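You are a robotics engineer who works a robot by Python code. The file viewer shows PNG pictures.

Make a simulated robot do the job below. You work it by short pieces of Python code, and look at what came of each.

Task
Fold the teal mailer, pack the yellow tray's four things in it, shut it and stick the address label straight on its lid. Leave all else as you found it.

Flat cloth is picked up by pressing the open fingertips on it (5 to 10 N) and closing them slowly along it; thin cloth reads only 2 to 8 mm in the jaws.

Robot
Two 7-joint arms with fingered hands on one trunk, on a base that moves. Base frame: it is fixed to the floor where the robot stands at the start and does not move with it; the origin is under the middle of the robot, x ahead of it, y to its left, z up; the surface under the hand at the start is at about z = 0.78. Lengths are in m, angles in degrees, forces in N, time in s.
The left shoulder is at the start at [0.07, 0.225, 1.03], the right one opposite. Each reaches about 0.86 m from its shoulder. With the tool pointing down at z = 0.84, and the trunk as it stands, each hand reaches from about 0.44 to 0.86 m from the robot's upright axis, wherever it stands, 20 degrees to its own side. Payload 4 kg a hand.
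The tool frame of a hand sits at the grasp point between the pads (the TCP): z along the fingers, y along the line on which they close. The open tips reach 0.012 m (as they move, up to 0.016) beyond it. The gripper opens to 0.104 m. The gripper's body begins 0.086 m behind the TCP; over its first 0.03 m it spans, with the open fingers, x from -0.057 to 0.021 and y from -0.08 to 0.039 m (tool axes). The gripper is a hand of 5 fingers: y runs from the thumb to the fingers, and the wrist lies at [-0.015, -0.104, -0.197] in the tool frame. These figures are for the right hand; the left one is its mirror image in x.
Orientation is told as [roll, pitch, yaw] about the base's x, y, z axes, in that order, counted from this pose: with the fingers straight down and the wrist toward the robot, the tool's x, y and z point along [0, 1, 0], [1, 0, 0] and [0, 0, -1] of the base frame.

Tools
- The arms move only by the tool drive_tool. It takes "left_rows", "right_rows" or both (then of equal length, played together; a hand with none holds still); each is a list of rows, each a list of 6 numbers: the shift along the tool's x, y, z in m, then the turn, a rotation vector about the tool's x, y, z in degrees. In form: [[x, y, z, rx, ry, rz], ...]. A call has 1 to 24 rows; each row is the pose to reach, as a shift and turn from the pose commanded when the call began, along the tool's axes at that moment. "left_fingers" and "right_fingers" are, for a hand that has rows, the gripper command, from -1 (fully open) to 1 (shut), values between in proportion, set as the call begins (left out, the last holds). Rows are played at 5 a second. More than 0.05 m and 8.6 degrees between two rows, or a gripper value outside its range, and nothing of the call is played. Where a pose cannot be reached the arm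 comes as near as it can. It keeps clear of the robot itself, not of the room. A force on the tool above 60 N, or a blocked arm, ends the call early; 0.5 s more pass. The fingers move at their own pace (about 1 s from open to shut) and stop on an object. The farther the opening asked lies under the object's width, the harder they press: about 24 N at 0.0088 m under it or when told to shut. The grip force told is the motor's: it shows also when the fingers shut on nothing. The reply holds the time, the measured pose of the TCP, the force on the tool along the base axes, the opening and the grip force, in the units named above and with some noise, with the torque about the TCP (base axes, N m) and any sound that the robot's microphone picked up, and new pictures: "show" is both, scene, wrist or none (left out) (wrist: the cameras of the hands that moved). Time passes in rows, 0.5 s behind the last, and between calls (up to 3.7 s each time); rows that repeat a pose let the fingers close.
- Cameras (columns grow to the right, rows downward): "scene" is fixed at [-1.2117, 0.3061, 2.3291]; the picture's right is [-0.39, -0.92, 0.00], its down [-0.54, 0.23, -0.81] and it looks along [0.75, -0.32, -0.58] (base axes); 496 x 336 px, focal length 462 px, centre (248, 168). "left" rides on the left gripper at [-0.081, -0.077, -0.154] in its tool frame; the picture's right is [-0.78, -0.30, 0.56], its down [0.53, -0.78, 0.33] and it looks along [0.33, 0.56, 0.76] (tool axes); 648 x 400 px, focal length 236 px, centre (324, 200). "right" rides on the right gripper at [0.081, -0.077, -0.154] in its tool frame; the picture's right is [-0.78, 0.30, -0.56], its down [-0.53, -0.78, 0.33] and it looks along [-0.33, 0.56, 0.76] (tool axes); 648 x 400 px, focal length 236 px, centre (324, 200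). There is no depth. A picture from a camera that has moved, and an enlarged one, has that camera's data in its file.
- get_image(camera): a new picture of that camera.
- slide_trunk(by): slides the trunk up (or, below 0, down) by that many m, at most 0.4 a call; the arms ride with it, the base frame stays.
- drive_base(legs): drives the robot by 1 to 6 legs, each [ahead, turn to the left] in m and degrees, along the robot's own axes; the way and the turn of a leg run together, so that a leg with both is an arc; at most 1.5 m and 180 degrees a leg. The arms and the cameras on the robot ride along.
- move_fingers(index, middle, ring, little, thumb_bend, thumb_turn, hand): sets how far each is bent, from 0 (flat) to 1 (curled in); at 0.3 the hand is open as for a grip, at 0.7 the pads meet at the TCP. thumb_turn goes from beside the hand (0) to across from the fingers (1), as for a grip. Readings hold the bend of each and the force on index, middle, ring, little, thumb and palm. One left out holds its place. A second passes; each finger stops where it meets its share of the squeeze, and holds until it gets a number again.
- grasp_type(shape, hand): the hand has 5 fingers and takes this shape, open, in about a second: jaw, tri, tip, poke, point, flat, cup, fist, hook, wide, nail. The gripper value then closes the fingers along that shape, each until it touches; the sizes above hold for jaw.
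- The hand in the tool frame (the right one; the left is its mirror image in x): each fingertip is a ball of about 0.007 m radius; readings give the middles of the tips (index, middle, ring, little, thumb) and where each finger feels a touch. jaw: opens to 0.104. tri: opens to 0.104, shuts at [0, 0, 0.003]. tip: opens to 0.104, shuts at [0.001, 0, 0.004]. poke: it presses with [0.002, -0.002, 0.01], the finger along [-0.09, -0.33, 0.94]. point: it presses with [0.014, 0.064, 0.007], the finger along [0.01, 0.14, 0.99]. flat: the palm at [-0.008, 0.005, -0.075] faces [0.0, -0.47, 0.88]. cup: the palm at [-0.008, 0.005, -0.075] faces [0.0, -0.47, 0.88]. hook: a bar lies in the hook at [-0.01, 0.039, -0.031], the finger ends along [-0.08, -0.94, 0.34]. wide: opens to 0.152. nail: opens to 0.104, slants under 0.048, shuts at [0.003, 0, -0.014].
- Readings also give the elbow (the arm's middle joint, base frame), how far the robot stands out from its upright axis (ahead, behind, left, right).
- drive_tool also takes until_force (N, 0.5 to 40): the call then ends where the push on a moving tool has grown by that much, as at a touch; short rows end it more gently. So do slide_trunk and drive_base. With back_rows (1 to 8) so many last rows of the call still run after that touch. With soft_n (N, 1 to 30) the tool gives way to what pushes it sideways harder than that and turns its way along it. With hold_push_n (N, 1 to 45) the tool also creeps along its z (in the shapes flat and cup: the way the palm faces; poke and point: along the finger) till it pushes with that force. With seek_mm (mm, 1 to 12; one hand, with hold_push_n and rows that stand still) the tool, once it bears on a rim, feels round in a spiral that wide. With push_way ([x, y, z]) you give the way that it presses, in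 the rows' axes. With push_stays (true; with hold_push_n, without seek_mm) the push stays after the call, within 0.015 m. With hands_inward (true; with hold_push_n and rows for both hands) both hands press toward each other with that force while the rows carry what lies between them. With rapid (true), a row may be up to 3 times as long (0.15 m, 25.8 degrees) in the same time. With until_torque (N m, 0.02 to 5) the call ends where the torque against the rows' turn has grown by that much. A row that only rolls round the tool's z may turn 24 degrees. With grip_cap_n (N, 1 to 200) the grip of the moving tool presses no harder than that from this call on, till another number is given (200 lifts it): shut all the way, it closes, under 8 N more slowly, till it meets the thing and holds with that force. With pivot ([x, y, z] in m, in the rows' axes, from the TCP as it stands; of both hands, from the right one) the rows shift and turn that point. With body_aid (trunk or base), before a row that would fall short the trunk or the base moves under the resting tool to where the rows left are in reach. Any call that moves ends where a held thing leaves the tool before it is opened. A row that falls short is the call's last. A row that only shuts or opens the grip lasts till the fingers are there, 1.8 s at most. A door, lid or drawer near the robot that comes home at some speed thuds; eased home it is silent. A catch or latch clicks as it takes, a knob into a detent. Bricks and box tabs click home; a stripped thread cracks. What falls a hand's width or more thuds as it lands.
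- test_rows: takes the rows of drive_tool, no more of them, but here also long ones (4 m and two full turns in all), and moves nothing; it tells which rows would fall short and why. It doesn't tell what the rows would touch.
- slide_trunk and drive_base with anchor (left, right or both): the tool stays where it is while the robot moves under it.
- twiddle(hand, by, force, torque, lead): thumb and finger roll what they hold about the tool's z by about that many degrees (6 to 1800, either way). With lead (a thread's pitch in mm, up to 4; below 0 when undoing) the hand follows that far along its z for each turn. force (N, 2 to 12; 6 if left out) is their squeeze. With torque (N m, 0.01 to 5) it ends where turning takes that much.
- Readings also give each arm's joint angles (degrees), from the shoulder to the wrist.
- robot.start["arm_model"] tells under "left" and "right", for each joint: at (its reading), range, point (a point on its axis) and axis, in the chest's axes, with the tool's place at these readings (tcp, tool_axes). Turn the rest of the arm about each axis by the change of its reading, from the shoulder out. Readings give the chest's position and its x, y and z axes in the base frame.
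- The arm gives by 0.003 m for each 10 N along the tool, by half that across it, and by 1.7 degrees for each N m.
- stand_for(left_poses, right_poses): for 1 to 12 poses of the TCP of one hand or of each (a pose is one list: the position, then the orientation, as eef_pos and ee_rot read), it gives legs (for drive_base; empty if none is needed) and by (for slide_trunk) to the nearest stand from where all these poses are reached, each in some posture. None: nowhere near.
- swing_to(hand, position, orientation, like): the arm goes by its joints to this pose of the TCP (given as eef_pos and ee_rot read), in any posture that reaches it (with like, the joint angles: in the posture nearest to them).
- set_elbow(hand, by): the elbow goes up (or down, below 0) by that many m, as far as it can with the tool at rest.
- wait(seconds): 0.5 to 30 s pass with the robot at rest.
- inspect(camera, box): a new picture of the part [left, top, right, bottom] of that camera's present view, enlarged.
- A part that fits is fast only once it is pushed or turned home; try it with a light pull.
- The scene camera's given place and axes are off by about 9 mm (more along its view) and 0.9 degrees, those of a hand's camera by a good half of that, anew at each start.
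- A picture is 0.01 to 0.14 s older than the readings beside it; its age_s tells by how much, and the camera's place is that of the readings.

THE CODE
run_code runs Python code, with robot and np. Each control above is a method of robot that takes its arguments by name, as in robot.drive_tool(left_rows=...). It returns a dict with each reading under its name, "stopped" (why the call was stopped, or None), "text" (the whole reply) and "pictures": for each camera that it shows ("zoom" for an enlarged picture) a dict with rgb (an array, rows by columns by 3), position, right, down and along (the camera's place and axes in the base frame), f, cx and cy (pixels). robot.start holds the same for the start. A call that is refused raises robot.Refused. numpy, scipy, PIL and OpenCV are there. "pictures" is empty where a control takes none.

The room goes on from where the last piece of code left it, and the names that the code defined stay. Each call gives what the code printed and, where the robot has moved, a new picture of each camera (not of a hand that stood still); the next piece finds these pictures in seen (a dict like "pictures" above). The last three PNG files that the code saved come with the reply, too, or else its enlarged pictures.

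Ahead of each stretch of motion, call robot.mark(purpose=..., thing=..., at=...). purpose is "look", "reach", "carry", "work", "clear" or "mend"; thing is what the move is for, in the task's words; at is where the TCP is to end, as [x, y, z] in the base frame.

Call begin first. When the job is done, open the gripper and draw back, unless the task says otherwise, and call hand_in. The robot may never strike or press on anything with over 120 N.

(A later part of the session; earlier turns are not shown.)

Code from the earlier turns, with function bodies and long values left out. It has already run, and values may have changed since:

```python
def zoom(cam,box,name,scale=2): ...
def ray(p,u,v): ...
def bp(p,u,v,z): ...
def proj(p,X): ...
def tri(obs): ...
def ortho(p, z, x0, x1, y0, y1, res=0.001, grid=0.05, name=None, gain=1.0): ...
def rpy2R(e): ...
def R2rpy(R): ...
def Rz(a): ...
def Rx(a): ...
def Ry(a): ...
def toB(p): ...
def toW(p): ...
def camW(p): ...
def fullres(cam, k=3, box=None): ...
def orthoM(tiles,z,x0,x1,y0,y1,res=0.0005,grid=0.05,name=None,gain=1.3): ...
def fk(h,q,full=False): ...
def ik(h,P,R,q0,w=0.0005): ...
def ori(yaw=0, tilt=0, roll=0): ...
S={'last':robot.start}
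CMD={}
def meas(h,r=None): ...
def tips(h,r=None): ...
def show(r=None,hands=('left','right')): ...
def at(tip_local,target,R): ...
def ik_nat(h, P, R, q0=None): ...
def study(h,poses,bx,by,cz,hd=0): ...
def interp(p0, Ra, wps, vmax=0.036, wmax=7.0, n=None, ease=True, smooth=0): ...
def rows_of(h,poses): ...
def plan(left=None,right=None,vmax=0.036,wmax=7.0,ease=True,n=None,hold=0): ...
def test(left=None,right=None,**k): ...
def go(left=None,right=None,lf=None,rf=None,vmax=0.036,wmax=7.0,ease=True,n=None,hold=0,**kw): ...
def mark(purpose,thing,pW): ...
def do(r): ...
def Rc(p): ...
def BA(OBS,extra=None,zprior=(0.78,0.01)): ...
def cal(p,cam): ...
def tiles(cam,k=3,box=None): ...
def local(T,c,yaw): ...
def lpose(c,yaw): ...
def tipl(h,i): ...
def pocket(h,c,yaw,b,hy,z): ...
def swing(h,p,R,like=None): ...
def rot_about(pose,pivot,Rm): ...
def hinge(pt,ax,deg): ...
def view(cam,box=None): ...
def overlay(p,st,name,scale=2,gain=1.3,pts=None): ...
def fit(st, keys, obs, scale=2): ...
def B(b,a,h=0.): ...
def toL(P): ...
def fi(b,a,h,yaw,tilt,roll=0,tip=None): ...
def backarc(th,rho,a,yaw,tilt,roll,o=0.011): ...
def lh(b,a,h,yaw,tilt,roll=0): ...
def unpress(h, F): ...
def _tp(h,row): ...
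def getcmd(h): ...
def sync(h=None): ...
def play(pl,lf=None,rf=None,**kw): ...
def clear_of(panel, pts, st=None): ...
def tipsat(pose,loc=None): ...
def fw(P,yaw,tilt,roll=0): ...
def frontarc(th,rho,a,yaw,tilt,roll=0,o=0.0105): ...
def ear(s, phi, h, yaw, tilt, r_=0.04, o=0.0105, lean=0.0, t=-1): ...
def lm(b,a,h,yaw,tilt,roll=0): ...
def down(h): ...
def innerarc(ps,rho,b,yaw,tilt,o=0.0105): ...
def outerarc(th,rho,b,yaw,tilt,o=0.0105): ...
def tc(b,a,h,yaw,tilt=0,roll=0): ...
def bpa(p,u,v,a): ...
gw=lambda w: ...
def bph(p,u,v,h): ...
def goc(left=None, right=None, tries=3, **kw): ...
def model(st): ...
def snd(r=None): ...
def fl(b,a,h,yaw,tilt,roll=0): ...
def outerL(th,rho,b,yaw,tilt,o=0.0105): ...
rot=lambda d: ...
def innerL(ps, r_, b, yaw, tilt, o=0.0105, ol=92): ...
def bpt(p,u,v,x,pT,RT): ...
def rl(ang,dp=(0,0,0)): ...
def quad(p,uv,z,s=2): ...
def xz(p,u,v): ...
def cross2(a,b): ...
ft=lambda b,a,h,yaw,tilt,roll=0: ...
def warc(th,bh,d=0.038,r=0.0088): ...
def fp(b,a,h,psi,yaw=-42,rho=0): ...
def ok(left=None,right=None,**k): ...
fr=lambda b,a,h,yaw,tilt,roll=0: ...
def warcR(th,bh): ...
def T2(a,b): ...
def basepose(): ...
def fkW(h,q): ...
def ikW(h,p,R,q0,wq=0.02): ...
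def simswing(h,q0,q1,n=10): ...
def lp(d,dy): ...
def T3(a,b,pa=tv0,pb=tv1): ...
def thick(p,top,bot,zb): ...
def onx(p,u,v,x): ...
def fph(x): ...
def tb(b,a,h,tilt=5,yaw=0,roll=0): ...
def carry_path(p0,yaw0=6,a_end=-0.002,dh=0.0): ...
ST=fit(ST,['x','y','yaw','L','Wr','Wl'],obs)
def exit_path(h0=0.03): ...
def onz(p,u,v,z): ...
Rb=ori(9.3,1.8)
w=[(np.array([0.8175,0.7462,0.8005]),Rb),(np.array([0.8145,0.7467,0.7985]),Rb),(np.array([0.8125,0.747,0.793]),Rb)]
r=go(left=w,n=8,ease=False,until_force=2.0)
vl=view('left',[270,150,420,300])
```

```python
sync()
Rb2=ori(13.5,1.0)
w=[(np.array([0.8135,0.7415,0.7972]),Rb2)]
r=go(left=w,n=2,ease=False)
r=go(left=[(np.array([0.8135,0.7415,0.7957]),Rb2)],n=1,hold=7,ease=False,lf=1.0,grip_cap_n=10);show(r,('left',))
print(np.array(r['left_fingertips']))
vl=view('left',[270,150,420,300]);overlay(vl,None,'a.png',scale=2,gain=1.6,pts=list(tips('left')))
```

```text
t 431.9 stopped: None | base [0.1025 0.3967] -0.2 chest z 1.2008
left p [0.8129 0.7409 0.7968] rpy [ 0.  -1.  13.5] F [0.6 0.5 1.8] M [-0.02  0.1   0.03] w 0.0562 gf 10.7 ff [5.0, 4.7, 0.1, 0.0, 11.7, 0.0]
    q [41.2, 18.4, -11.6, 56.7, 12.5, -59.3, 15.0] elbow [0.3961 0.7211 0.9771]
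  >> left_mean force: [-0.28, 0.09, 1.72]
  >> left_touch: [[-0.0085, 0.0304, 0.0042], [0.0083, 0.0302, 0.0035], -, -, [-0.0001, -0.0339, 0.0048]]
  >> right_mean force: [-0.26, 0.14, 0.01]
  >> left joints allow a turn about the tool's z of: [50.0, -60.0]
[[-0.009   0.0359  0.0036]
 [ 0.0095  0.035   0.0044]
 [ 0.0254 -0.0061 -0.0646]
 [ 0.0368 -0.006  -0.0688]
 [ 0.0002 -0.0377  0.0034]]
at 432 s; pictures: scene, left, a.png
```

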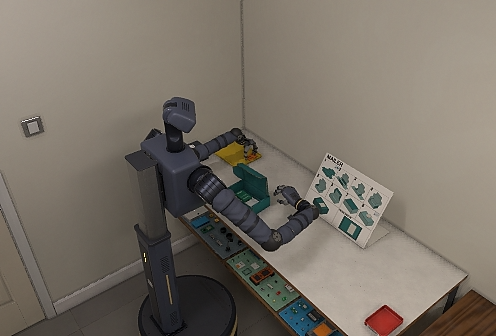

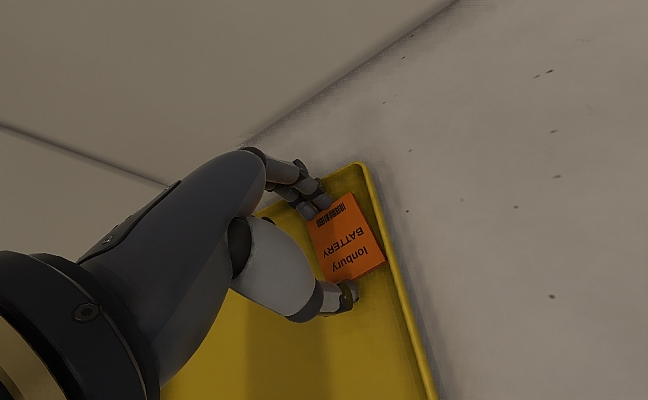

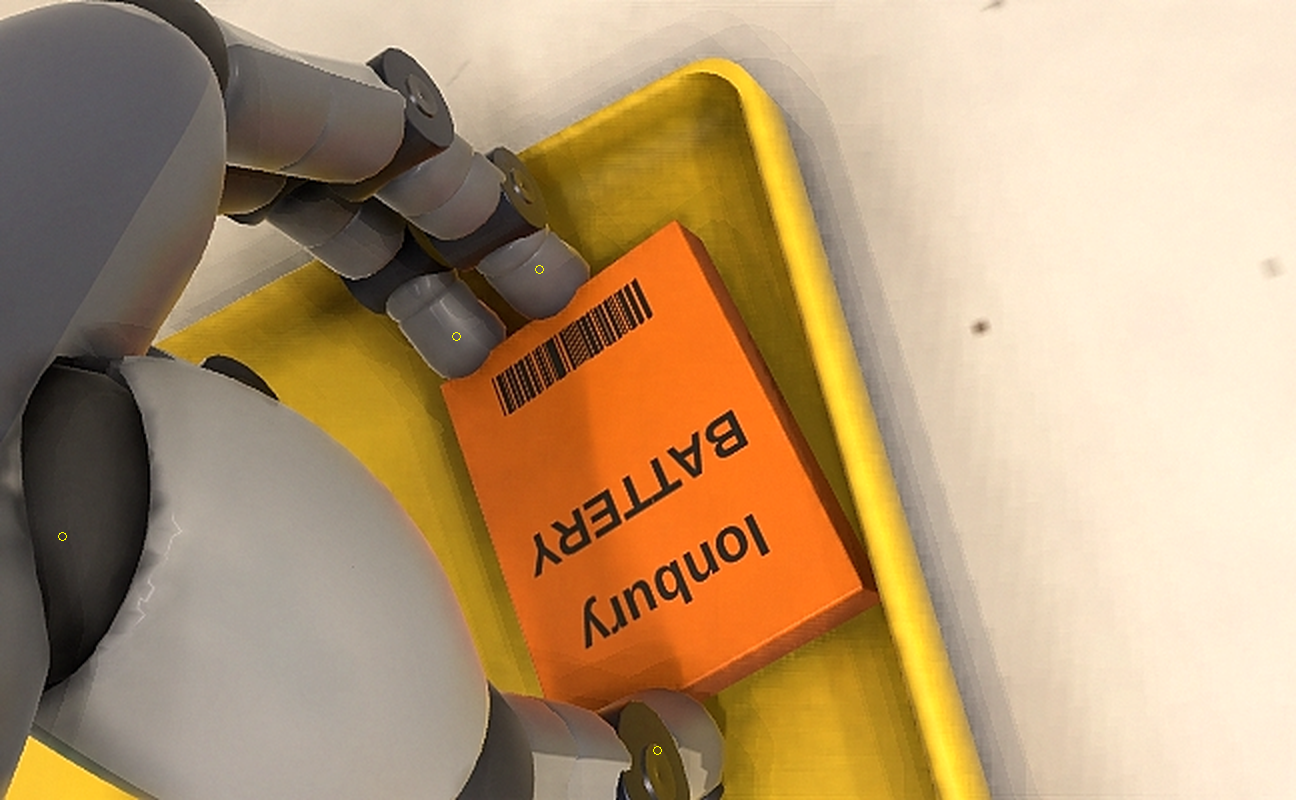

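```python
sync()
w=[(np.array([0.8128,0.7425,0.803]),Rb2),(np.array([0.811,0.745,0.818]),Rb2),(np.array([0.785,0.745,0.848]),ori(14,1)),(np.array([0.70,0.73,0.863]),ori(15,1)),tb(0.04,0.265,0.088,0,11),tb(-0.03,0.2,0.090,0,14)]
if ok(left=w,n=19):
    mark('carry','orange battery into the mailer',B(-0.004,-0.034,0.027))
    r=goc(left=w,n=19);show(r,('left',))
vl=view('left');overlay(vl,ST,'a.png',scale=2,gain=1.5,pts=list(tips('left')))
vr=view('right',[20,40,400,380]);overlay(vr,ST,'c.png')
```

```text
every row is in reach
t 436.2 stopped: None | base [0.1025 0.3967] -0.2 chest z 1.1993
left p [0.4884 0.614  0.8732] rpy [-0.2  0.  19.8] F [0.  0.4 0. ] M [ 0.02 -0.05 -0.03] w 0.0562 gf 9.8 ff [5.1, 4.6, 0.1, 0.1, 9.7, 0.0]
    q [-3.9, 19.4, -16.1, 141.4, -6.7, -103.3, 39.5] elbow [0.1712 0.7253 0.8853]
  >> left_touch: [[-0.0083, 0.0303, 0.0041], [0.0089, 0.0304, 0.0039], -, -, [0.0004, -0.032, 0.0033]]
  >> left joints allow a turn about the tool's z of: [270.0, -40.0]
at 436 s; pictures: scene, left, a.png, c.png
```

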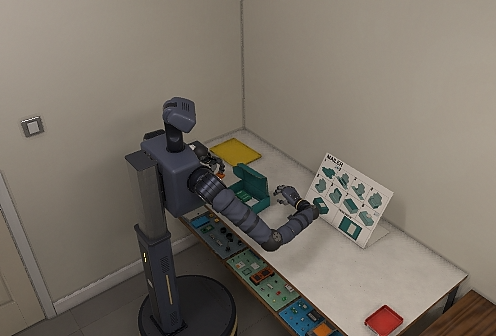

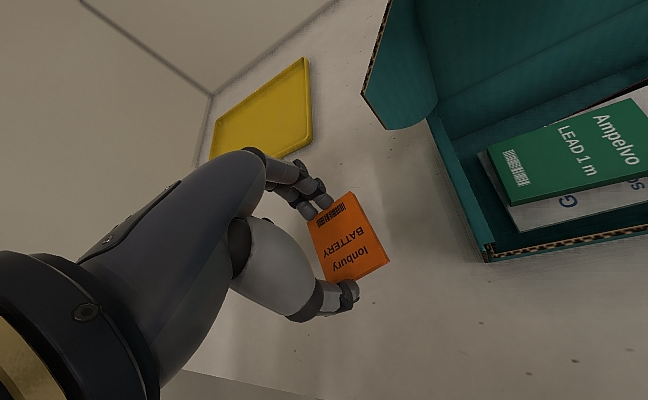

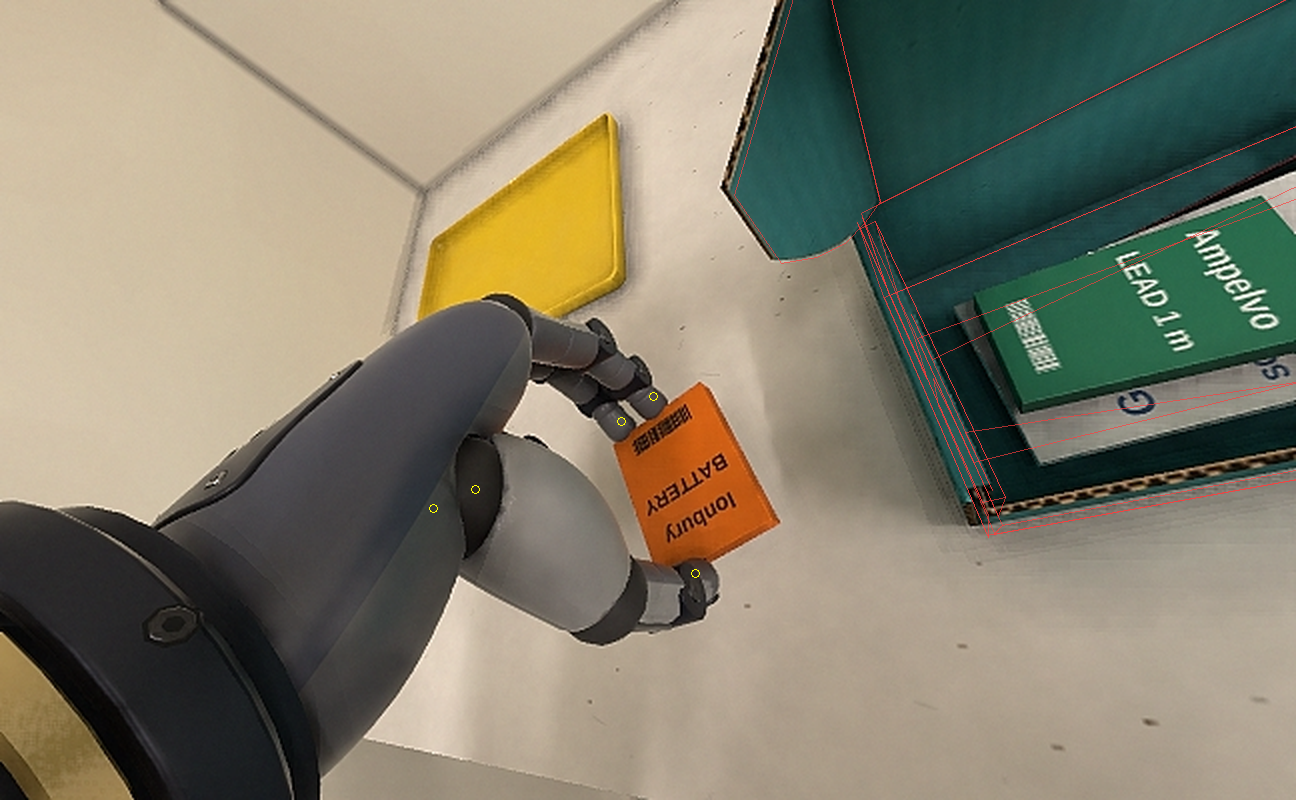

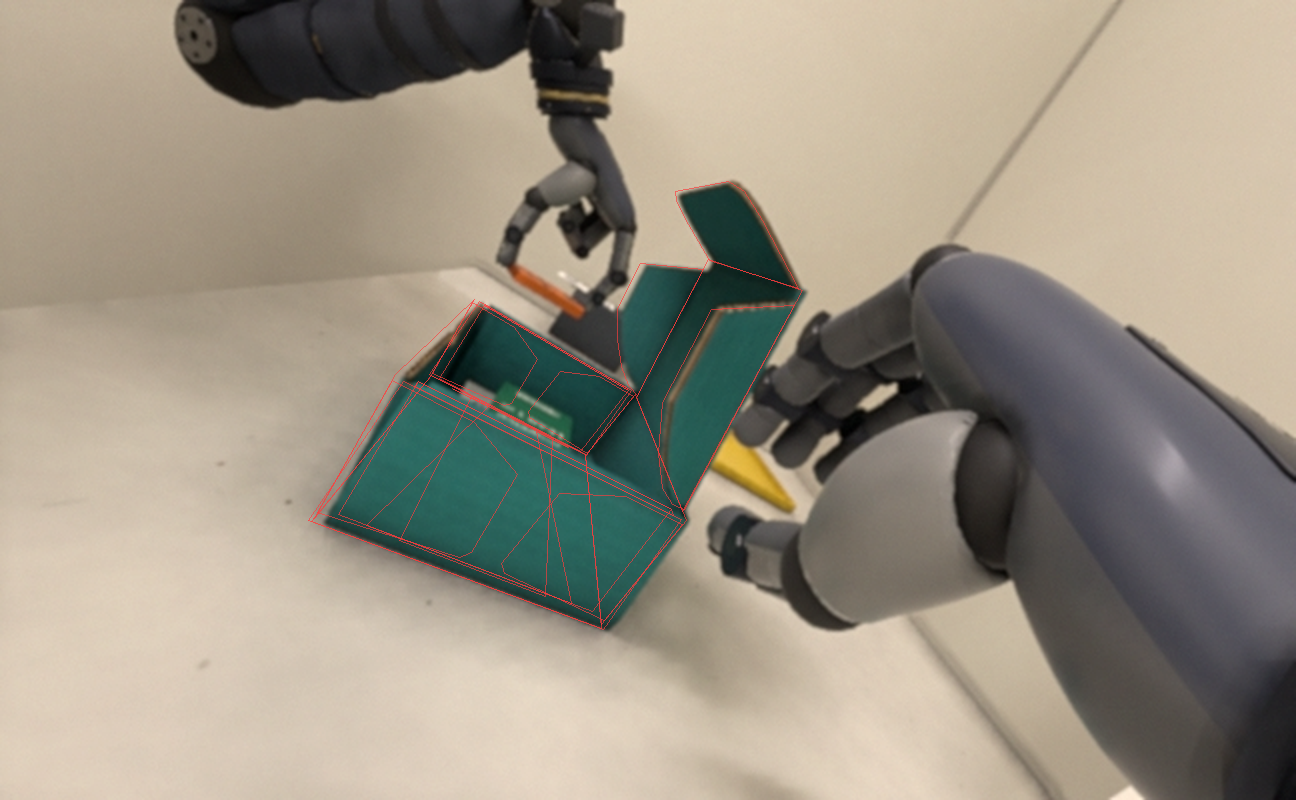

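```python
ST['x']+=0.0022
print(bph(vl,1262,196,0.027),bph(vl,975,293,0.027),bph(vl,1026,402,0.027))
a0=-0.036;b0=-0.006
w=[tb(-0.050,0.14,0.090,1,13),tb(-0.052,0.06,0.090,3,8),tb(-0.046,-0.005,0.090,5,4),tb(-0.032,a0+0.003,0.089,5,2),tb(-0.014,a0,0.084,5,1),tb(-0.007,a0,0.068,4,1),tb(b0,a0,0.050,2,1),tb(b0,a0,0.036,1.0,1)]
if ok(left=w,n=20):
    r=goc(left=w,n=20);show(r,('left',))
    if not r['stopped']:
        r=go(left=[tb(b0,a0,0.022,1.0,1)],n=5,ease=False,until_force=1.5);show(r,('left',))
print(toL(meas('left')[0]))
vl=view('left');overlay(vl,ST,'a.png',scale=2,gain=1.5)
vr=view('right',[20,40,400,380]);overlay(vr,ST,'c.png')
```

```text
[ 0.0224 -0.0104  0.027 ] [0.0274 0.0726 0.027 ] [-0.0237  0.0751  0.027 ]
every row is in reach
t 441.3 stopped: None | base [0.1025 0.3967] -0.2 chest z 1.2004
left p [0.5398 0.3825 0.8186] rpy [ 0.  -1.3  6.8] F [0.6 0.6 0.5] M [-0.01  0.04  0.01] w 0.0562 gf 9.8 ff [5.2, 4.7, 0.0, 0.0, 9.8, 0.1]
    q [12.1, -0.3, -47.8, 111.1, -22.3, -95.9, 49.0] elbow [0.2545 0.6058 0.8802]
  >> left_touch: [[-0.0089, 0.0304, 0.0038], [0.0075, 0.0304, 0.0032], -, -, [0.0001, -0.0316, 0.0029]]
  >> left joints allow a turn about the tool's z of: [260.0, -10.0]
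t 442.9 stopped: stopped in row 5 (left hand): the force on the tool changed by as much as was asked; the commanded pose now lies on the row's line, as far along as the tool got | base [0.1025 0.3967] -0.2 chest z 1.2003
left p [0.5396 0.382  0.8098] rpy [ 0.  -1.2  6.7] F [ 0.3 -0.2 -0.1] M [ 0.01  0.02 -0.02] w 0.0561 gf 10.5 ff [5.4, 4.9, 0.0, 0.0, 10.0, 0.1]
    q [11.4, 0.1, -47.8, 109.9, -22.5, -94.2, 49.6] elbow [0.2512 0.6043 0.8793]
  >> left_touch: [[-0.0086, 0.03, 0.0039], [0.0093, 0.0301, 0.004], -, -, [0.0012, -0.032, 0.0032]]
  >> left joints allow a turn about the tool's z of: [260.0, -10.0]
  >> stopped in row 5 (left hand): the force on the tool changed by as much as was asked; the commanded pose now lies on the row's line, as far along as the tool got
[-0.0059 -0.0359  0.0273]
at 443 s; pictures: scene, left, a.png, c.png
```

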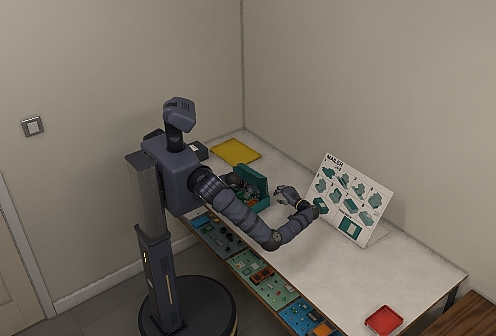

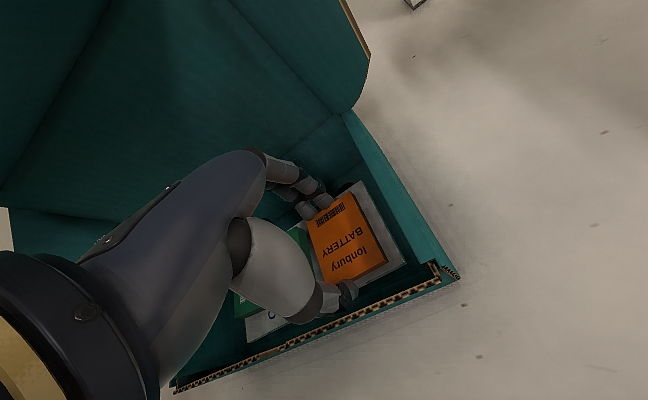

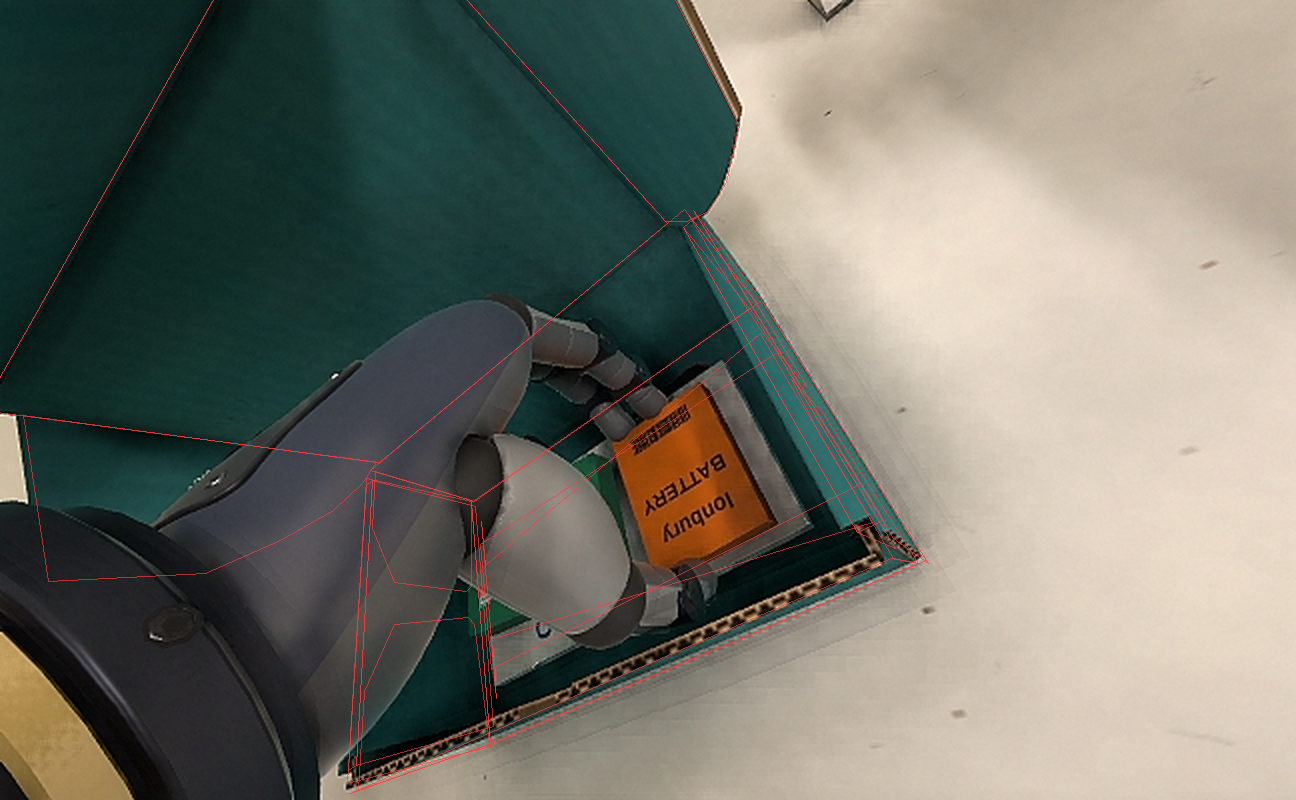

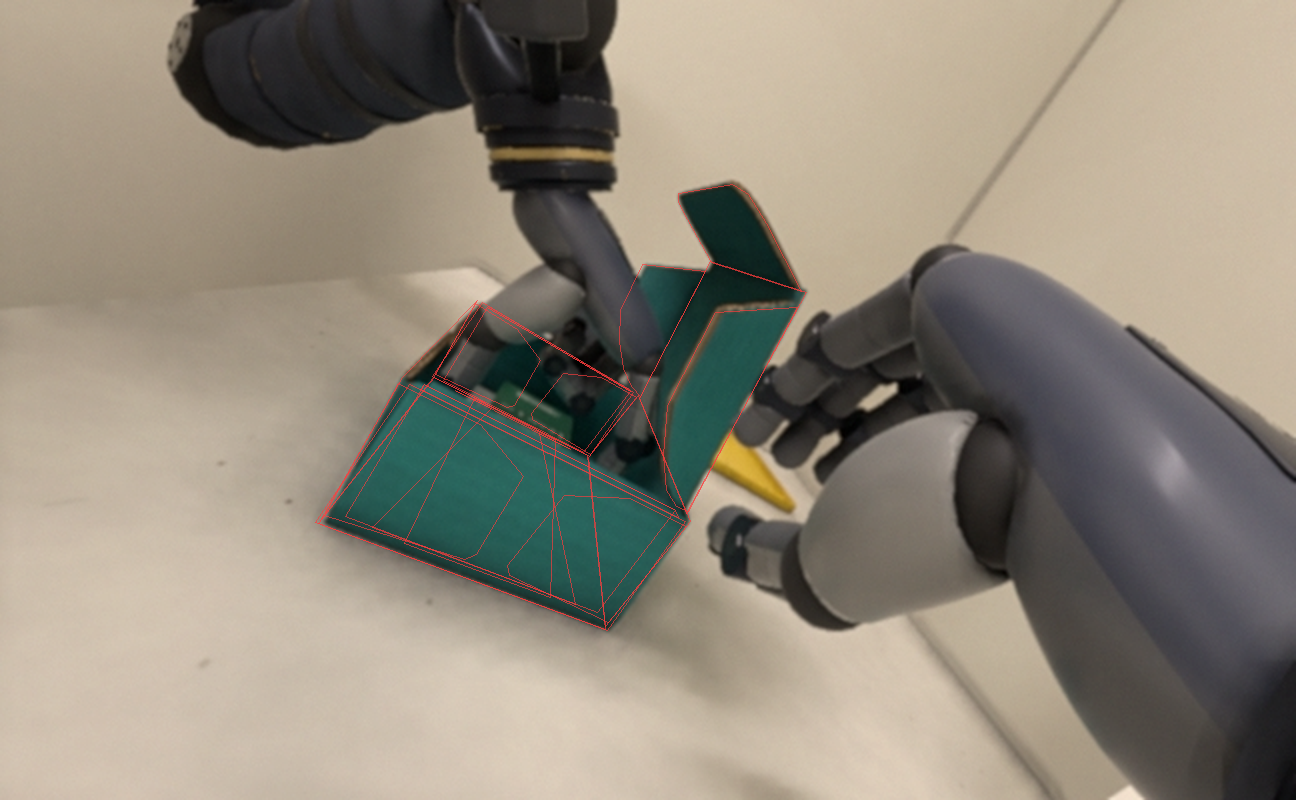

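```python
p0=np.array([0.4884,0.614,0.8732]);R0_=ori(19.8,0)
def onplane(u,v,x):
    o,d=ray(vr,u/2,v/2);o=R0_.T@(o-p0);d=R0_.T@d;return o+d*(x-o[0])/d[0]
for n,u,v,x in [('ttip',507,260,0),('tIP',512,233,0),('tMCP',534,198,0),('thenar',565,183,0),('thenar low',570,199,0),('itip',594,298,-.008),('DIP',617,276,-.008),('PIP',626,230,-.008),('MCP',606,182,-.008),('web',596,190,-.008),('ring',575,105,0)]:
    print(n,onplane(u,v,x))
```

```text
ttip [ 0.     -0.0368  0.0034]
tIP [ 0.     -0.0453 -0.0181]
tMCP [ 0.     -0.0464 -0.0526]
thenar [ 0.     -0.0333 -0.078 ]
thenar low [ 0.     -0.0229 -0.0696]
itip [-0.008   0.0401 -0.0089]
DIP [-0.008   0.0461 -0.0376]
PIP [-0.008   0.0289 -0.0766]
MCP [-0.008  -0.0087 -0.0995]
web [-0.008  -0.0117 -0.0888]
ring [ 0.     -0.0599 -0.1336]
at 443 s; pictures: none, as the robot has not moved
```

```python
def handpts(h,w,shape='jaw'):
    m=1 if h=='right' else -1;yi=w/2+0.0072;yt=-(w/2+0.0085);out=[]
    def chain(name,P,rs,k=4):
        P=np.array(P,float)
        for i in range(len(P)-1):
            for t in np.arange(k)/k: out.append((name+str(i)+('' if t else '*'),P[i]+(P[i+1]-P[i])*t,rs[i]+(rs[i+1]-rs[i])*t))
        out.append((name+'e',P[-1],rs[-1]))
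    xs={'jaw':[0.006,-0.011,-0.027,-0.042],'tri':[0.008,-0.0087]}[shape]
    for nm,x in zip('imrl',xs):
        dz={'r':-0.004,'l':-0.018}.get(nm,0);sl=0.005+(0.056-w)*0.08
        chain(nm,[[m*x,yi,0.004+dz],[m*x,yi+sl,-0.009+dz],[m*x,0.051+(yi-0.035)*0.45,-0.038+dz*0.5],[m*x,0.029,-0.077]],[0.007,0.008,0.009,0.011])
    if shape=='tri':
        for nm,x in zip('rl',[-0.025,-0.037]): chain(nm,[[m*x,-0.005,-0.064],[m*x,0.005,-0.048],[m*x,0.03,-0.05],[m*x,0.029,-0.077]],[0.007,0.008,0.009,0.011])
    chain('t',[[0,yt,0.003],[0,yt-0.008,-0.018],[0,-0.046+(yt+0.037)*0.4,-0.053],[0,-0.033,-0.078],[m*-0.01,-0.05,-0.12]],[0.007,0.009,0.012,0.019,0.024])
    for x in [0.006,-0.015,-0.04]: chain('p',[[m*x,0.02,-0.084],[m*x,-0.03,-0.11]],[0.013,0.016])
    out.append(('cam',np.array([m*0.081,-0.077-0.01,-0.154-0.012]),0.028))
    return out
def pdist(X,poly):
    n=np.cross(poly[1]-poly[0],poly[2]-poly[1]);n/=np.linalg.norm(n);dn=(X-poly[0])@n;Q=X-dn*n
    s=[np.cross(poly[(i+1)%len(poly)]-poly[i],Q-poly[i])@n for i in range(len(poly))]
    if min(s)>=-1e-9 or max(s)<=1e-9: return abs(dn)
    best=9
    for i in range(len(poly)):
        a,b=poly[i],poly[(i+1)%len(poly)];t=np.clip((X-a)@(b-a)/max((b-a)@(b-a),1e-12),0,1);best=min(best,np.linalg.norm(X-a-t*(b-a)))
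    return best
def clear(h,pose,w,shape,st,panels=('F','B','Ol','Or','Il','Ir','L','Wl','Wr','T'),lim=0.012):
    P=model(st)[0];p,R=pose;res={}
    for nm,x,r in handpts(h,w,shape):
        X=p+R@x
        for k in panels:
            d=pdist(X,P[k])-r-0.0013;key=(nm[0],k)
            if d<res.get(key,(9,))[0]: res[key]=(d,nm)
        d=X[2]-r-0.78
        if d<res.get((nm[0],'table'),(9,))[0]: res[(nm[0],'table')]=(d,nm)
    return ' '.join('%s-%s:%.0f'%(v[1],k[1],v[0]*1000) for k,v in sorted(res.items(),key=lambda z:z[1][0]) if v[0]<lim)
HG=np.array([0.0668,0.0622])
def stphi(phi,**k): s=dict(ST);s['L']=180-s['B']-phi;s.update(k);return s
def lidpt(phi,s,d):
    f=np.radians(phi);return HG+s*np.array([-np.cos(f),np.sin(f)])-d*np.array([np.sin(f),np.cos(f)])
WL=0.046
def Lgrip(h,phi,s_t,a_t,gap=0,yaw=35,tilt=31,lean=15,w=WL,dh=0):
    m=1 if h=='right' else -1
    Rl=ori(m*yaw,tilt)@Ry(m*lean)
    th=np.array([0,-(w/2+0.0085),0.003]);ix=np.array([0.006 if m>0 else -0.008,w/2+0.0072,0.004]);D=Rl@(ix-th)
    f=np.radians(phi);d_t=D[0]*np.sin(f)+D[2]*np.cos(f)-0.0083-gap
    b,hh=lidpt(phi,s_t,d_t);R=Rz(ST['yaw'])@Rl
    return B(b,-m*a_t,hh+dh)-R@th,R
print(ori(35,31)@Ry(15))
for phi in [82.5,70,62,55,45,38,30]:
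    st=stphi(phi,Wl=90,Wr=90)
    for h,sh in (('right','jaw'),('left','tri')):
        ps=Lgrip(h,phi,0.08,0.1008);print(phi,h,toL(ps[0]),clear(h,ps,WL,sh,st))
```

```text
[[-0.6632  0.7022  0.2591]
 [ 0.7148  0.4917  0.4974]
 [ 0.2219  0.515  -0.828 ]]
82.5 right [ 0.0428 -0.0868  0.1556] t0*-Wr:-0 i0*-L:0 i1*-T:2 m0*-L:11
82.5 left [0.0441 0.0868 0.1558] t0*-Wl:-0 i0*-L:0 i1*-T:2 m0*-L:11
70 right [ 0.0232 -0.0868  0.1424] t0*-Wr:-0 i0*-L:0 i1-T:8 m0*-L:9
70 left [0.0243 0.0868 0.1428] t0*-Wl:0 i0*-L:0 i1-T:7 m0*-L:9
62 right [ 0.0137 -0.0868  0.1319] t0*-Wr:-0 i0*-L:0 m0*-L:8
62 left [0.0145 0.0868 0.1324] t0*-Wl:-0 i0*-L:0 m0*-L:8
55 right [ 0.0073 -0.0868  0.122 ] t0*-Wr:0 i0*-L:0 m0*-L:7
55 left [0.008  0.0868 0.1225] t0*-Wl:0 i0*-L:0 m0*-L:7
45 right [ 0.0015 -0.0868  0.1074] t0*-Wr:-0 i0*-L:0 m0*-L:5 m0*-Wr:12 r0*-L:12 r0*-Wr:12
45 left [0.0019 0.0868 0.1078] t0*-Wl:0 i0*-L:0 m0*-L:5
38 right [-0.0005 -0.0868  0.0974] t0*-Wr:-0 i0*-L:0 m0*-L:4 t0*-Or:8 t0*-Ir:8 r0*-L:10 r0*-Wr:10 m0*-Wr:11
38 left [-0.0002  0.0868  0.0978] t0*-Wl:-0 i0*-L:0 m0*-L:4 t0*-Ol:9 t0*-Il:9
30 right [-0.0009 -0.0868  0.0867] t0*-Or:-2 t0*-Ir:-2 t0*-Wr:0 i0*-L:0 m0*-L:2 r0*-L:7 r0*-Wr:7 m0*-Wr:10
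30 left [-0.0007  0.0868  0.087 ] t0*-Ol:-2 t0*-Il:-1 t0*-Wl:-0 i0*-L:0 m0*-L:2 m0*-Wl:11
at 443 s; pictures: none, as the robot has not moved
```

```python
sync()
ph0=180-ST['B']-ST['L'];print(ph0)
exL=[tb(-0.005,a0,0.045,3,1),tb(-0.006,a0+0.002,0.064,6,2),tb(-0.014,a0+0.008,0.085,10,2),tb(-0.045,0.0,0.092,10,2),tb(-0.056,0.08,0.098,12,-3),tb(-0.045,0.16,0.115,20,-15),
     Lgrip('left',ph0,0.070,0.20,gap=-0.03),Lgrip('left',ph0,0.076,0.19,gap=0.004),Lgrip('left',ph0,0.076,0.150,gap=0.006)]
pR=CMD['right']
print(toL(pR[0]))
exR=[Lgrip('right',ph0,0.076,0.175,gap=0.008),Lgrip('right',ph0,0.076,0.150,gap=0.006)]
pl=plan(exL,exR,n=22)
for i in range(22):
    print(i,np.round(toL(pl['left'][i][0]),3),clear('left',pl['left'][i],0.063 if i<3 else 0.05,'tri',ST),'|',clear('right',pl['right'][i],WL,'jaw',ST))
ok(left=exL,right=exR,n=22)
```

```text
82.5
[ 0.0354 -0.1785  0.114 ]
0 [-0.005 -0.036  0.039] t1-F:1 i2*-L:8 m2*-L:9 | 
1 [-0.006 -0.034  0.063] t0-F:6 i2*-L:8 m2*-L:8 | 
2 [-0.014 -0.028  0.085] t0*-F:10 | 
3 [-0.031 -0.012  0.089] t0*-F:10 | 
4 [-0.046  0.005  0.092]  | 
5 [-0.049  0.029  0.094]  | 
6 [-0.052  0.053  0.096]  | 
7 [-0.056  0.077  0.098]  | 
8 [-0.053  0.1    0.102]  | 
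9 [-0.05   0.123  0.107]  | 
10 [-0.047  0.147  0.112]  | 
11 [-0.041  0.162  0.117]  | 
12 [-0.032  0.165  0.121]  | 
13 [-0.023  0.169  0.125]  | 
14 [-0.014  0.173  0.129]  | 
15 [-0.005  0.177  0.133]  | 
16 [0.004 0.181 0.137]  | 
17 [0.013 0.185 0.141]  | 
18 [0.03  0.182 0.147]  | 
19 [0.049 0.172 0.152]  | 
20 [0.05  0.148 0.153]  | 
21 [0.051 0.136 0.153]  | 
left hand would fall short: row 10, 11, 12, 13, 14, 15, 16, 17, 18 (row 10: joint 4 at its end (1 is at the shoulder); short by 0.025 m and 4.0 degrees; another posture of the arm reaches the last pose; with body_aid the robot looks for a place from which the rows are in reach)
at 443 s; pictures: scene
```

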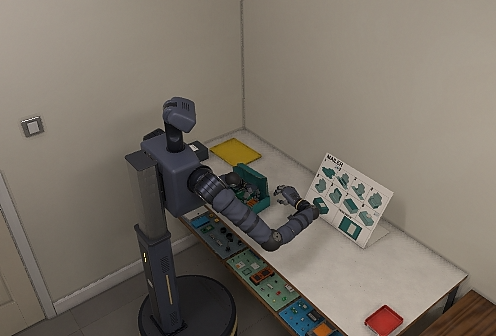

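```python
print([l for l in S['last']['text'].split('\n') if l.startswith(('trunk','stands'))])
def wrist(h,ps):
    m=1 if h=='right' else -1
    return ps[0]+ps[1]@np.array([-0.015*m,-0.104,-0.197])
SH={'left':np.array([0.173,0.6215,1.2]),'right':np.array([0.173,0.1715,1.2])}
for i in range(22):
    wl=wrist('left',pl['left'][i]);print(i,np.round(wl,3),round(np.linalg.norm(wl-SH['left']),3))
for phi,s in [(82.5,.076),(70,.073),(60,.07),(45,.075),(30,.083)]:
    for h in ('left','right'):
        ps=Lgrip(h,phi,s,0.098);wl=wrist(h,ps);print(phi,h,np.round(wl,3),round(np.linalg.norm(wl-SH[h]),3))
```

```text
['trunk travel left (down, up): [-0.696, 0.244]', 'stands out: [0.559, 0.27, 0.308, 0.508]']
0 [0.427 0.383 1.014] 0.395
1 [0.415 0.382 1.031] 0.381
2 [0.394 0.385 1.043] 0.36
3 [0.375 0.399 1.047] 0.337
4 [0.358 0.415 1.051] 0.315
5 [0.35  0.442 1.051] 0.293
6 [0.343 0.469 1.051] 0.273
7 [0.335 0.496 1.052] 0.254
8 [0.33  0.527 1.051] 0.236
9 [0.325 0.561 1.049] 0.222
10 [0.321 0.594 1.048] 0.214
11 [0.323 0.623 1.047] 0.215
12 [0.334 0.644 1.046] 0.224
13 [0.345 0.666 1.044] 0.236
14 [0.357 0.687 1.042] 0.251
15 [0.371 0.707 1.039] 0.269
16 [0.386 0.727 1.036] 0.289
17 [0.402 0.746 1.032] 0.31
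18 [0.423 0.749 1.035] 0.325
19 [0.442 0.742 1.041] 0.335
20 [0.446 0.718 1.041] 0.33
21 [0.448 0.706 1.041] 0.328
82.5 left [0.447 0.654 1.041] 0.319
82.5 right [0.497 0.168 1.04 ] 0.361
70 left [0.429 0.652 1.025] 0.312
70 right [0.479 0.167 1.025] 0.353
60 left [0.42  0.651 1.01 ] 0.313
60 right [0.47  0.166 1.009] 0.353
45 left [0.408 0.649 0.993] 0.315
45 right [0.459 0.164 0.993] 0.353
30 left [0.399 0.649 0.977] 0.319
30 right [0.45  0.164 0.977] 0.356
at 443 s; pictures: none, as the robot has not moved
```

```python
exL=[tb(-0.004,a0,0.045,3,1),tb(-0.006,a0+0.002,0.064,6,2),tb(-0.014,a0+0.008,0.085,10,2),tb(-0.043,0.0,0.090,9,2),tb(-0.049,0.07,0.090,4,2),tb(-0.047,0.14,0.090,3,0),tb(-0.03,0.18,0.10,9,-8),
     Lgrip('left',ph0,0.070,0.197,gap=-0.02),Lgrip('left',ph0,0.076,0.185,gap=0.004),Lgrip('left',ph0,0.076,0.150,gap=0.006)]
pl=plan(exL,exR,n=22)
for i in range(22):
    print(i,np.round(toL(pl['left'][i][0]),3),round(np.linalg.norm(wrist('left',pl['left'][i])-SH['left']),3),clear('left',pl['left'][i],0.063 if i<3 else 0.05,'tri',ST,lim=0.02),'|',clear('right',pl['right'][i],WL,'jaw',ST,lim=0.02))
ok(left=exL,right=exR,n=22)
```

```text
0 [-0.005 -0.036  0.04 ] 0.395 t1-F:2 i2*-L:7 m2*-L:8 i1-B:15 m1-B:15 | 
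1 [-0.007 -0.033  0.067] 0.377 t0-F:7 i2*-L:9 m2*-L:9 | 
2 [-0.019 -0.023  0.086] 0.353 t0*-F:8 p0*-T:20 | 
3 [-0.038 -0.005  0.089] 0.328 t0*-F:11 | 
4 [-0.045  0.02   0.09 ] 0.308 t0*-F:15 | 
5 [-0.047  0.047  0.09 ] 0.29 t0*-F:17 | 
6 [-0.049  0.074  0.09 ] 0.274 t0*-F:19 | 
7 [-0.048  0.101  0.09 ] 0.26 i0*-Il:17 m2*-Wl:18 m0*-Ol:18 t0*-F:19 i0*-Ol:19 | 
8 [-0.047  0.128  0.09 ] 0.249 m2*-Wl:10 i2*-Wl:11 | 
9 [-0.042  0.152  0.093] 0.24 i2*-Wl:8 | 
10 [-0.033  0.173  0.098] 0.234 i2*-Wl:20 | 
11 [-0.025  0.18   0.104] 0.235  | 
12 [-0.018  0.181  0.109] 0.239  | 
13 [-0.011  0.181  0.115] 0.247  | 
14 [-0.004  0.181  0.12 ] 0.257  | 
15 [0.003 0.182 0.126] 0.27  | 
16 [0.01  0.182 0.131] 0.285  | 
17 [0.017 0.183 0.137] 0.302  | 
18 [0.024 0.183 0.142] 0.32  | 
19 [0.044 0.173 0.151] 0.332  | 
20 [0.05  0.15  0.153] 0.33  | 
21 [0.051 0.136 0.153] 0.328 t0*-Wl:14 i0*-Wl:17 i0*-L:17 | i0*-Wr:18 i0*-L:18
left hand would fall short: row 11, 12 (row 11: joint 4 at its end (1 is at the shoulder); short by 0.012 m and 3.0 degrees; another posture of the arm reaches the last pose; with body_aid the robot looks for a place from which the rows are in reach)
at 443 s; pictures: scene
```

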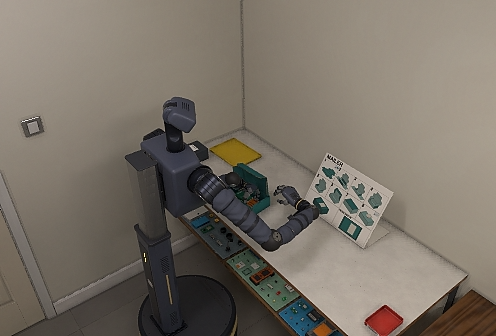

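```python
exL=[tb(-0.004,a0,0.045,3,1),tb(-0.006,a0+0.002,0.064,6,2),tb(-0.014,a0+0.008,0.085,10,2),tb(-0.043,0.0,0.090,9,2),tb(-0.049,0.07,0.089,3,3),tb(-0.046,0.14,0.087,0,3),tb(-0.026,0.19,0.088,2,0),tb(0.004,0.198,0.108,13,-16),
     Lgrip('left',ph0,0.074,0.19,gap=0.0),Lgrip('left',ph0,0.076,0.150,gap=0.006)]
pl=plan(exL,exR,n=22)
for i in range(22):
    print(i,np.round(toL(pl['left'][i][0]),3),round(np.linalg.norm(wrist('left',pl['left'][i])-SH['left']),3),clear('left',pl['left'][i],0.063 if i<3 else 0.05,'tri',ST,lim=0.015))
ok(left=exL,right=exR,n=22)
```

```text
0 [-0.004 -0.036  0.041] 0.394 t1-F:2 i2*-L:7 m2*-L:7 i1-B:15
1 [-0.008 -0.032  0.069] 0.374 t0-F:7 i2*-L:10 m2*-L:10
2 [-0.022 -0.02   0.086] 0.349 t0*-F:7
3 [-0.043 -0.     0.09 ] 0.322 t0*-F:13
4 [-0.045  0.029  0.09 ] 0.303 
5 [-0.048  0.058  0.089] 0.286 
6 [-0.048  0.086  0.089] 0.272 m0*-Il:15
7 [-0.047  0.115  0.088] 0.26 m2*-Wl:8 i0*-Ol:14
8 [-0.044  0.144  0.087] 0.253 i2*-Wl:6
9 [-0.034  0.171  0.088] 0.251 
10 [-0.024  0.191  0.09 ] 0.251 
11 [-0.015  0.193  0.095] 0.25 
12 [-0.006  0.195  0.101] 0.252 
13 [0.003 0.198 0.107] 0.255 
14 [0.01  0.195 0.114] 0.262 
15 [0.017 0.191 0.121] 0.272 
16 [0.024 0.187 0.128] 0.284 
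17 [0.03  0.184 0.135] 0.298 
18 [0.037 0.18  0.142] 0.314 
19 [0.044 0.176 0.149] 0.332 
20 [0.049 0.15  0.152] 0.33 
21 [0.051 0.136 0.153] 0.328 t0*-Wl:14
every row is in reach
at 443 s; pictures: scene
```

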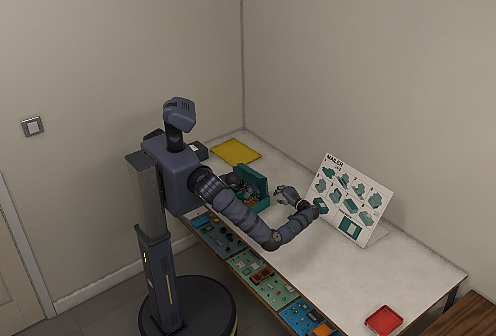

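```python
sync()
mark('clear','orange battery',B(-0.004,a0,0.045))
rows=[tb(-0.0055,a0,0.0285,1,1),tb(-0.005,a0,0.029,1,1),tb(-0.0045,a0,0.031,1.5,1),tb(-0.004,a0,0.038,2,1),tb(-0.004,a0,0.046,3,1)]
r=play({'left':rows},gw(0.064),None);show(r,('left',))
vl=view('left');overlay(vl,ST,'a.png',scale=2,gain=1.5)
if sum(r['left_finger forces'])<1.2 and ok(left=exL[1:],right=exR,n=21):
    mark('reach','wings of the mailer lid',exL[-1][0])
    r=goc(left=exL[1:],right=exR,n=21,lf=gw(WL),rf=gw(WL),grip_cap_n=200);show(r)
    vl=view('left');overlay(vl,ST,'b.png',scale=2,gain=1.5,pts=list(tips('left')))
    vr=view('right');overlay(vr,ST,'c.png',pts=list(tips('right')))
```

```text
t 444.3 stopped: None | base [0.1025 0.3967] -0.2 chest z 1.2004
left p [0.5405 0.3798 0.8286] rpy [ 0.  -3.   6.9] F [ 0.3  0.2 -0.4] M [-0.01  0.02 -0.02] w 0.0625 gf 0.0 ff [0.0, 0.0, 0.0, 0.0, 0.1, 0.0]
    q [12.2, -0.5, -48.3, 112.0, -23.9, -96.1, 48.9] elbow [0.2568 0.6058 0.8813]
  >> left joints allow a turn about the tool's z of: [260.0, -10.0]
every row is in reach
t 449.7 stopped: None | base [0.1025 0.3967] -0.2 chest z 1.1997
left p [0.5784 0.5588 0.9354] rpy [-15.1 -31.  -28.9] F [-0.   0.3  0.1] M [-0.01  0.03 -0.01] w 0.0451 gf 0.2 ff [0.0, 0.0, 0.0, 0.0, 0.1, 0.0]
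    q [-0.6, 51.5, -13.9, 125.7, 60.1, -32.7, 3.9] elbow [0.1918 0.8765 0.9919]
right p [0.6047 0.288  0.9347] rpy [ 14.9 -31.2  41.2] F [0.4 0.4 0.5] M [ 0.01 -0.    0.  ] w 0.0434 gf 0.1 ff [0.0, 0.0, 0.0, 0.2, 0.0, 0.0]
    q [48.0, 61.9, -69.9, 115.4, 75.6, -12.8, 2.8] elbow [ 0.3026 -0.1102  1.0917]
  >> left joints allow a turn about the tool's z of: [10.0, -100.0]
  >> right joints allow a turn about the tool's z of: [0.0, 0.0]
at 450 s; pictures: scene, right, left, a.png, b.png, c.png
```

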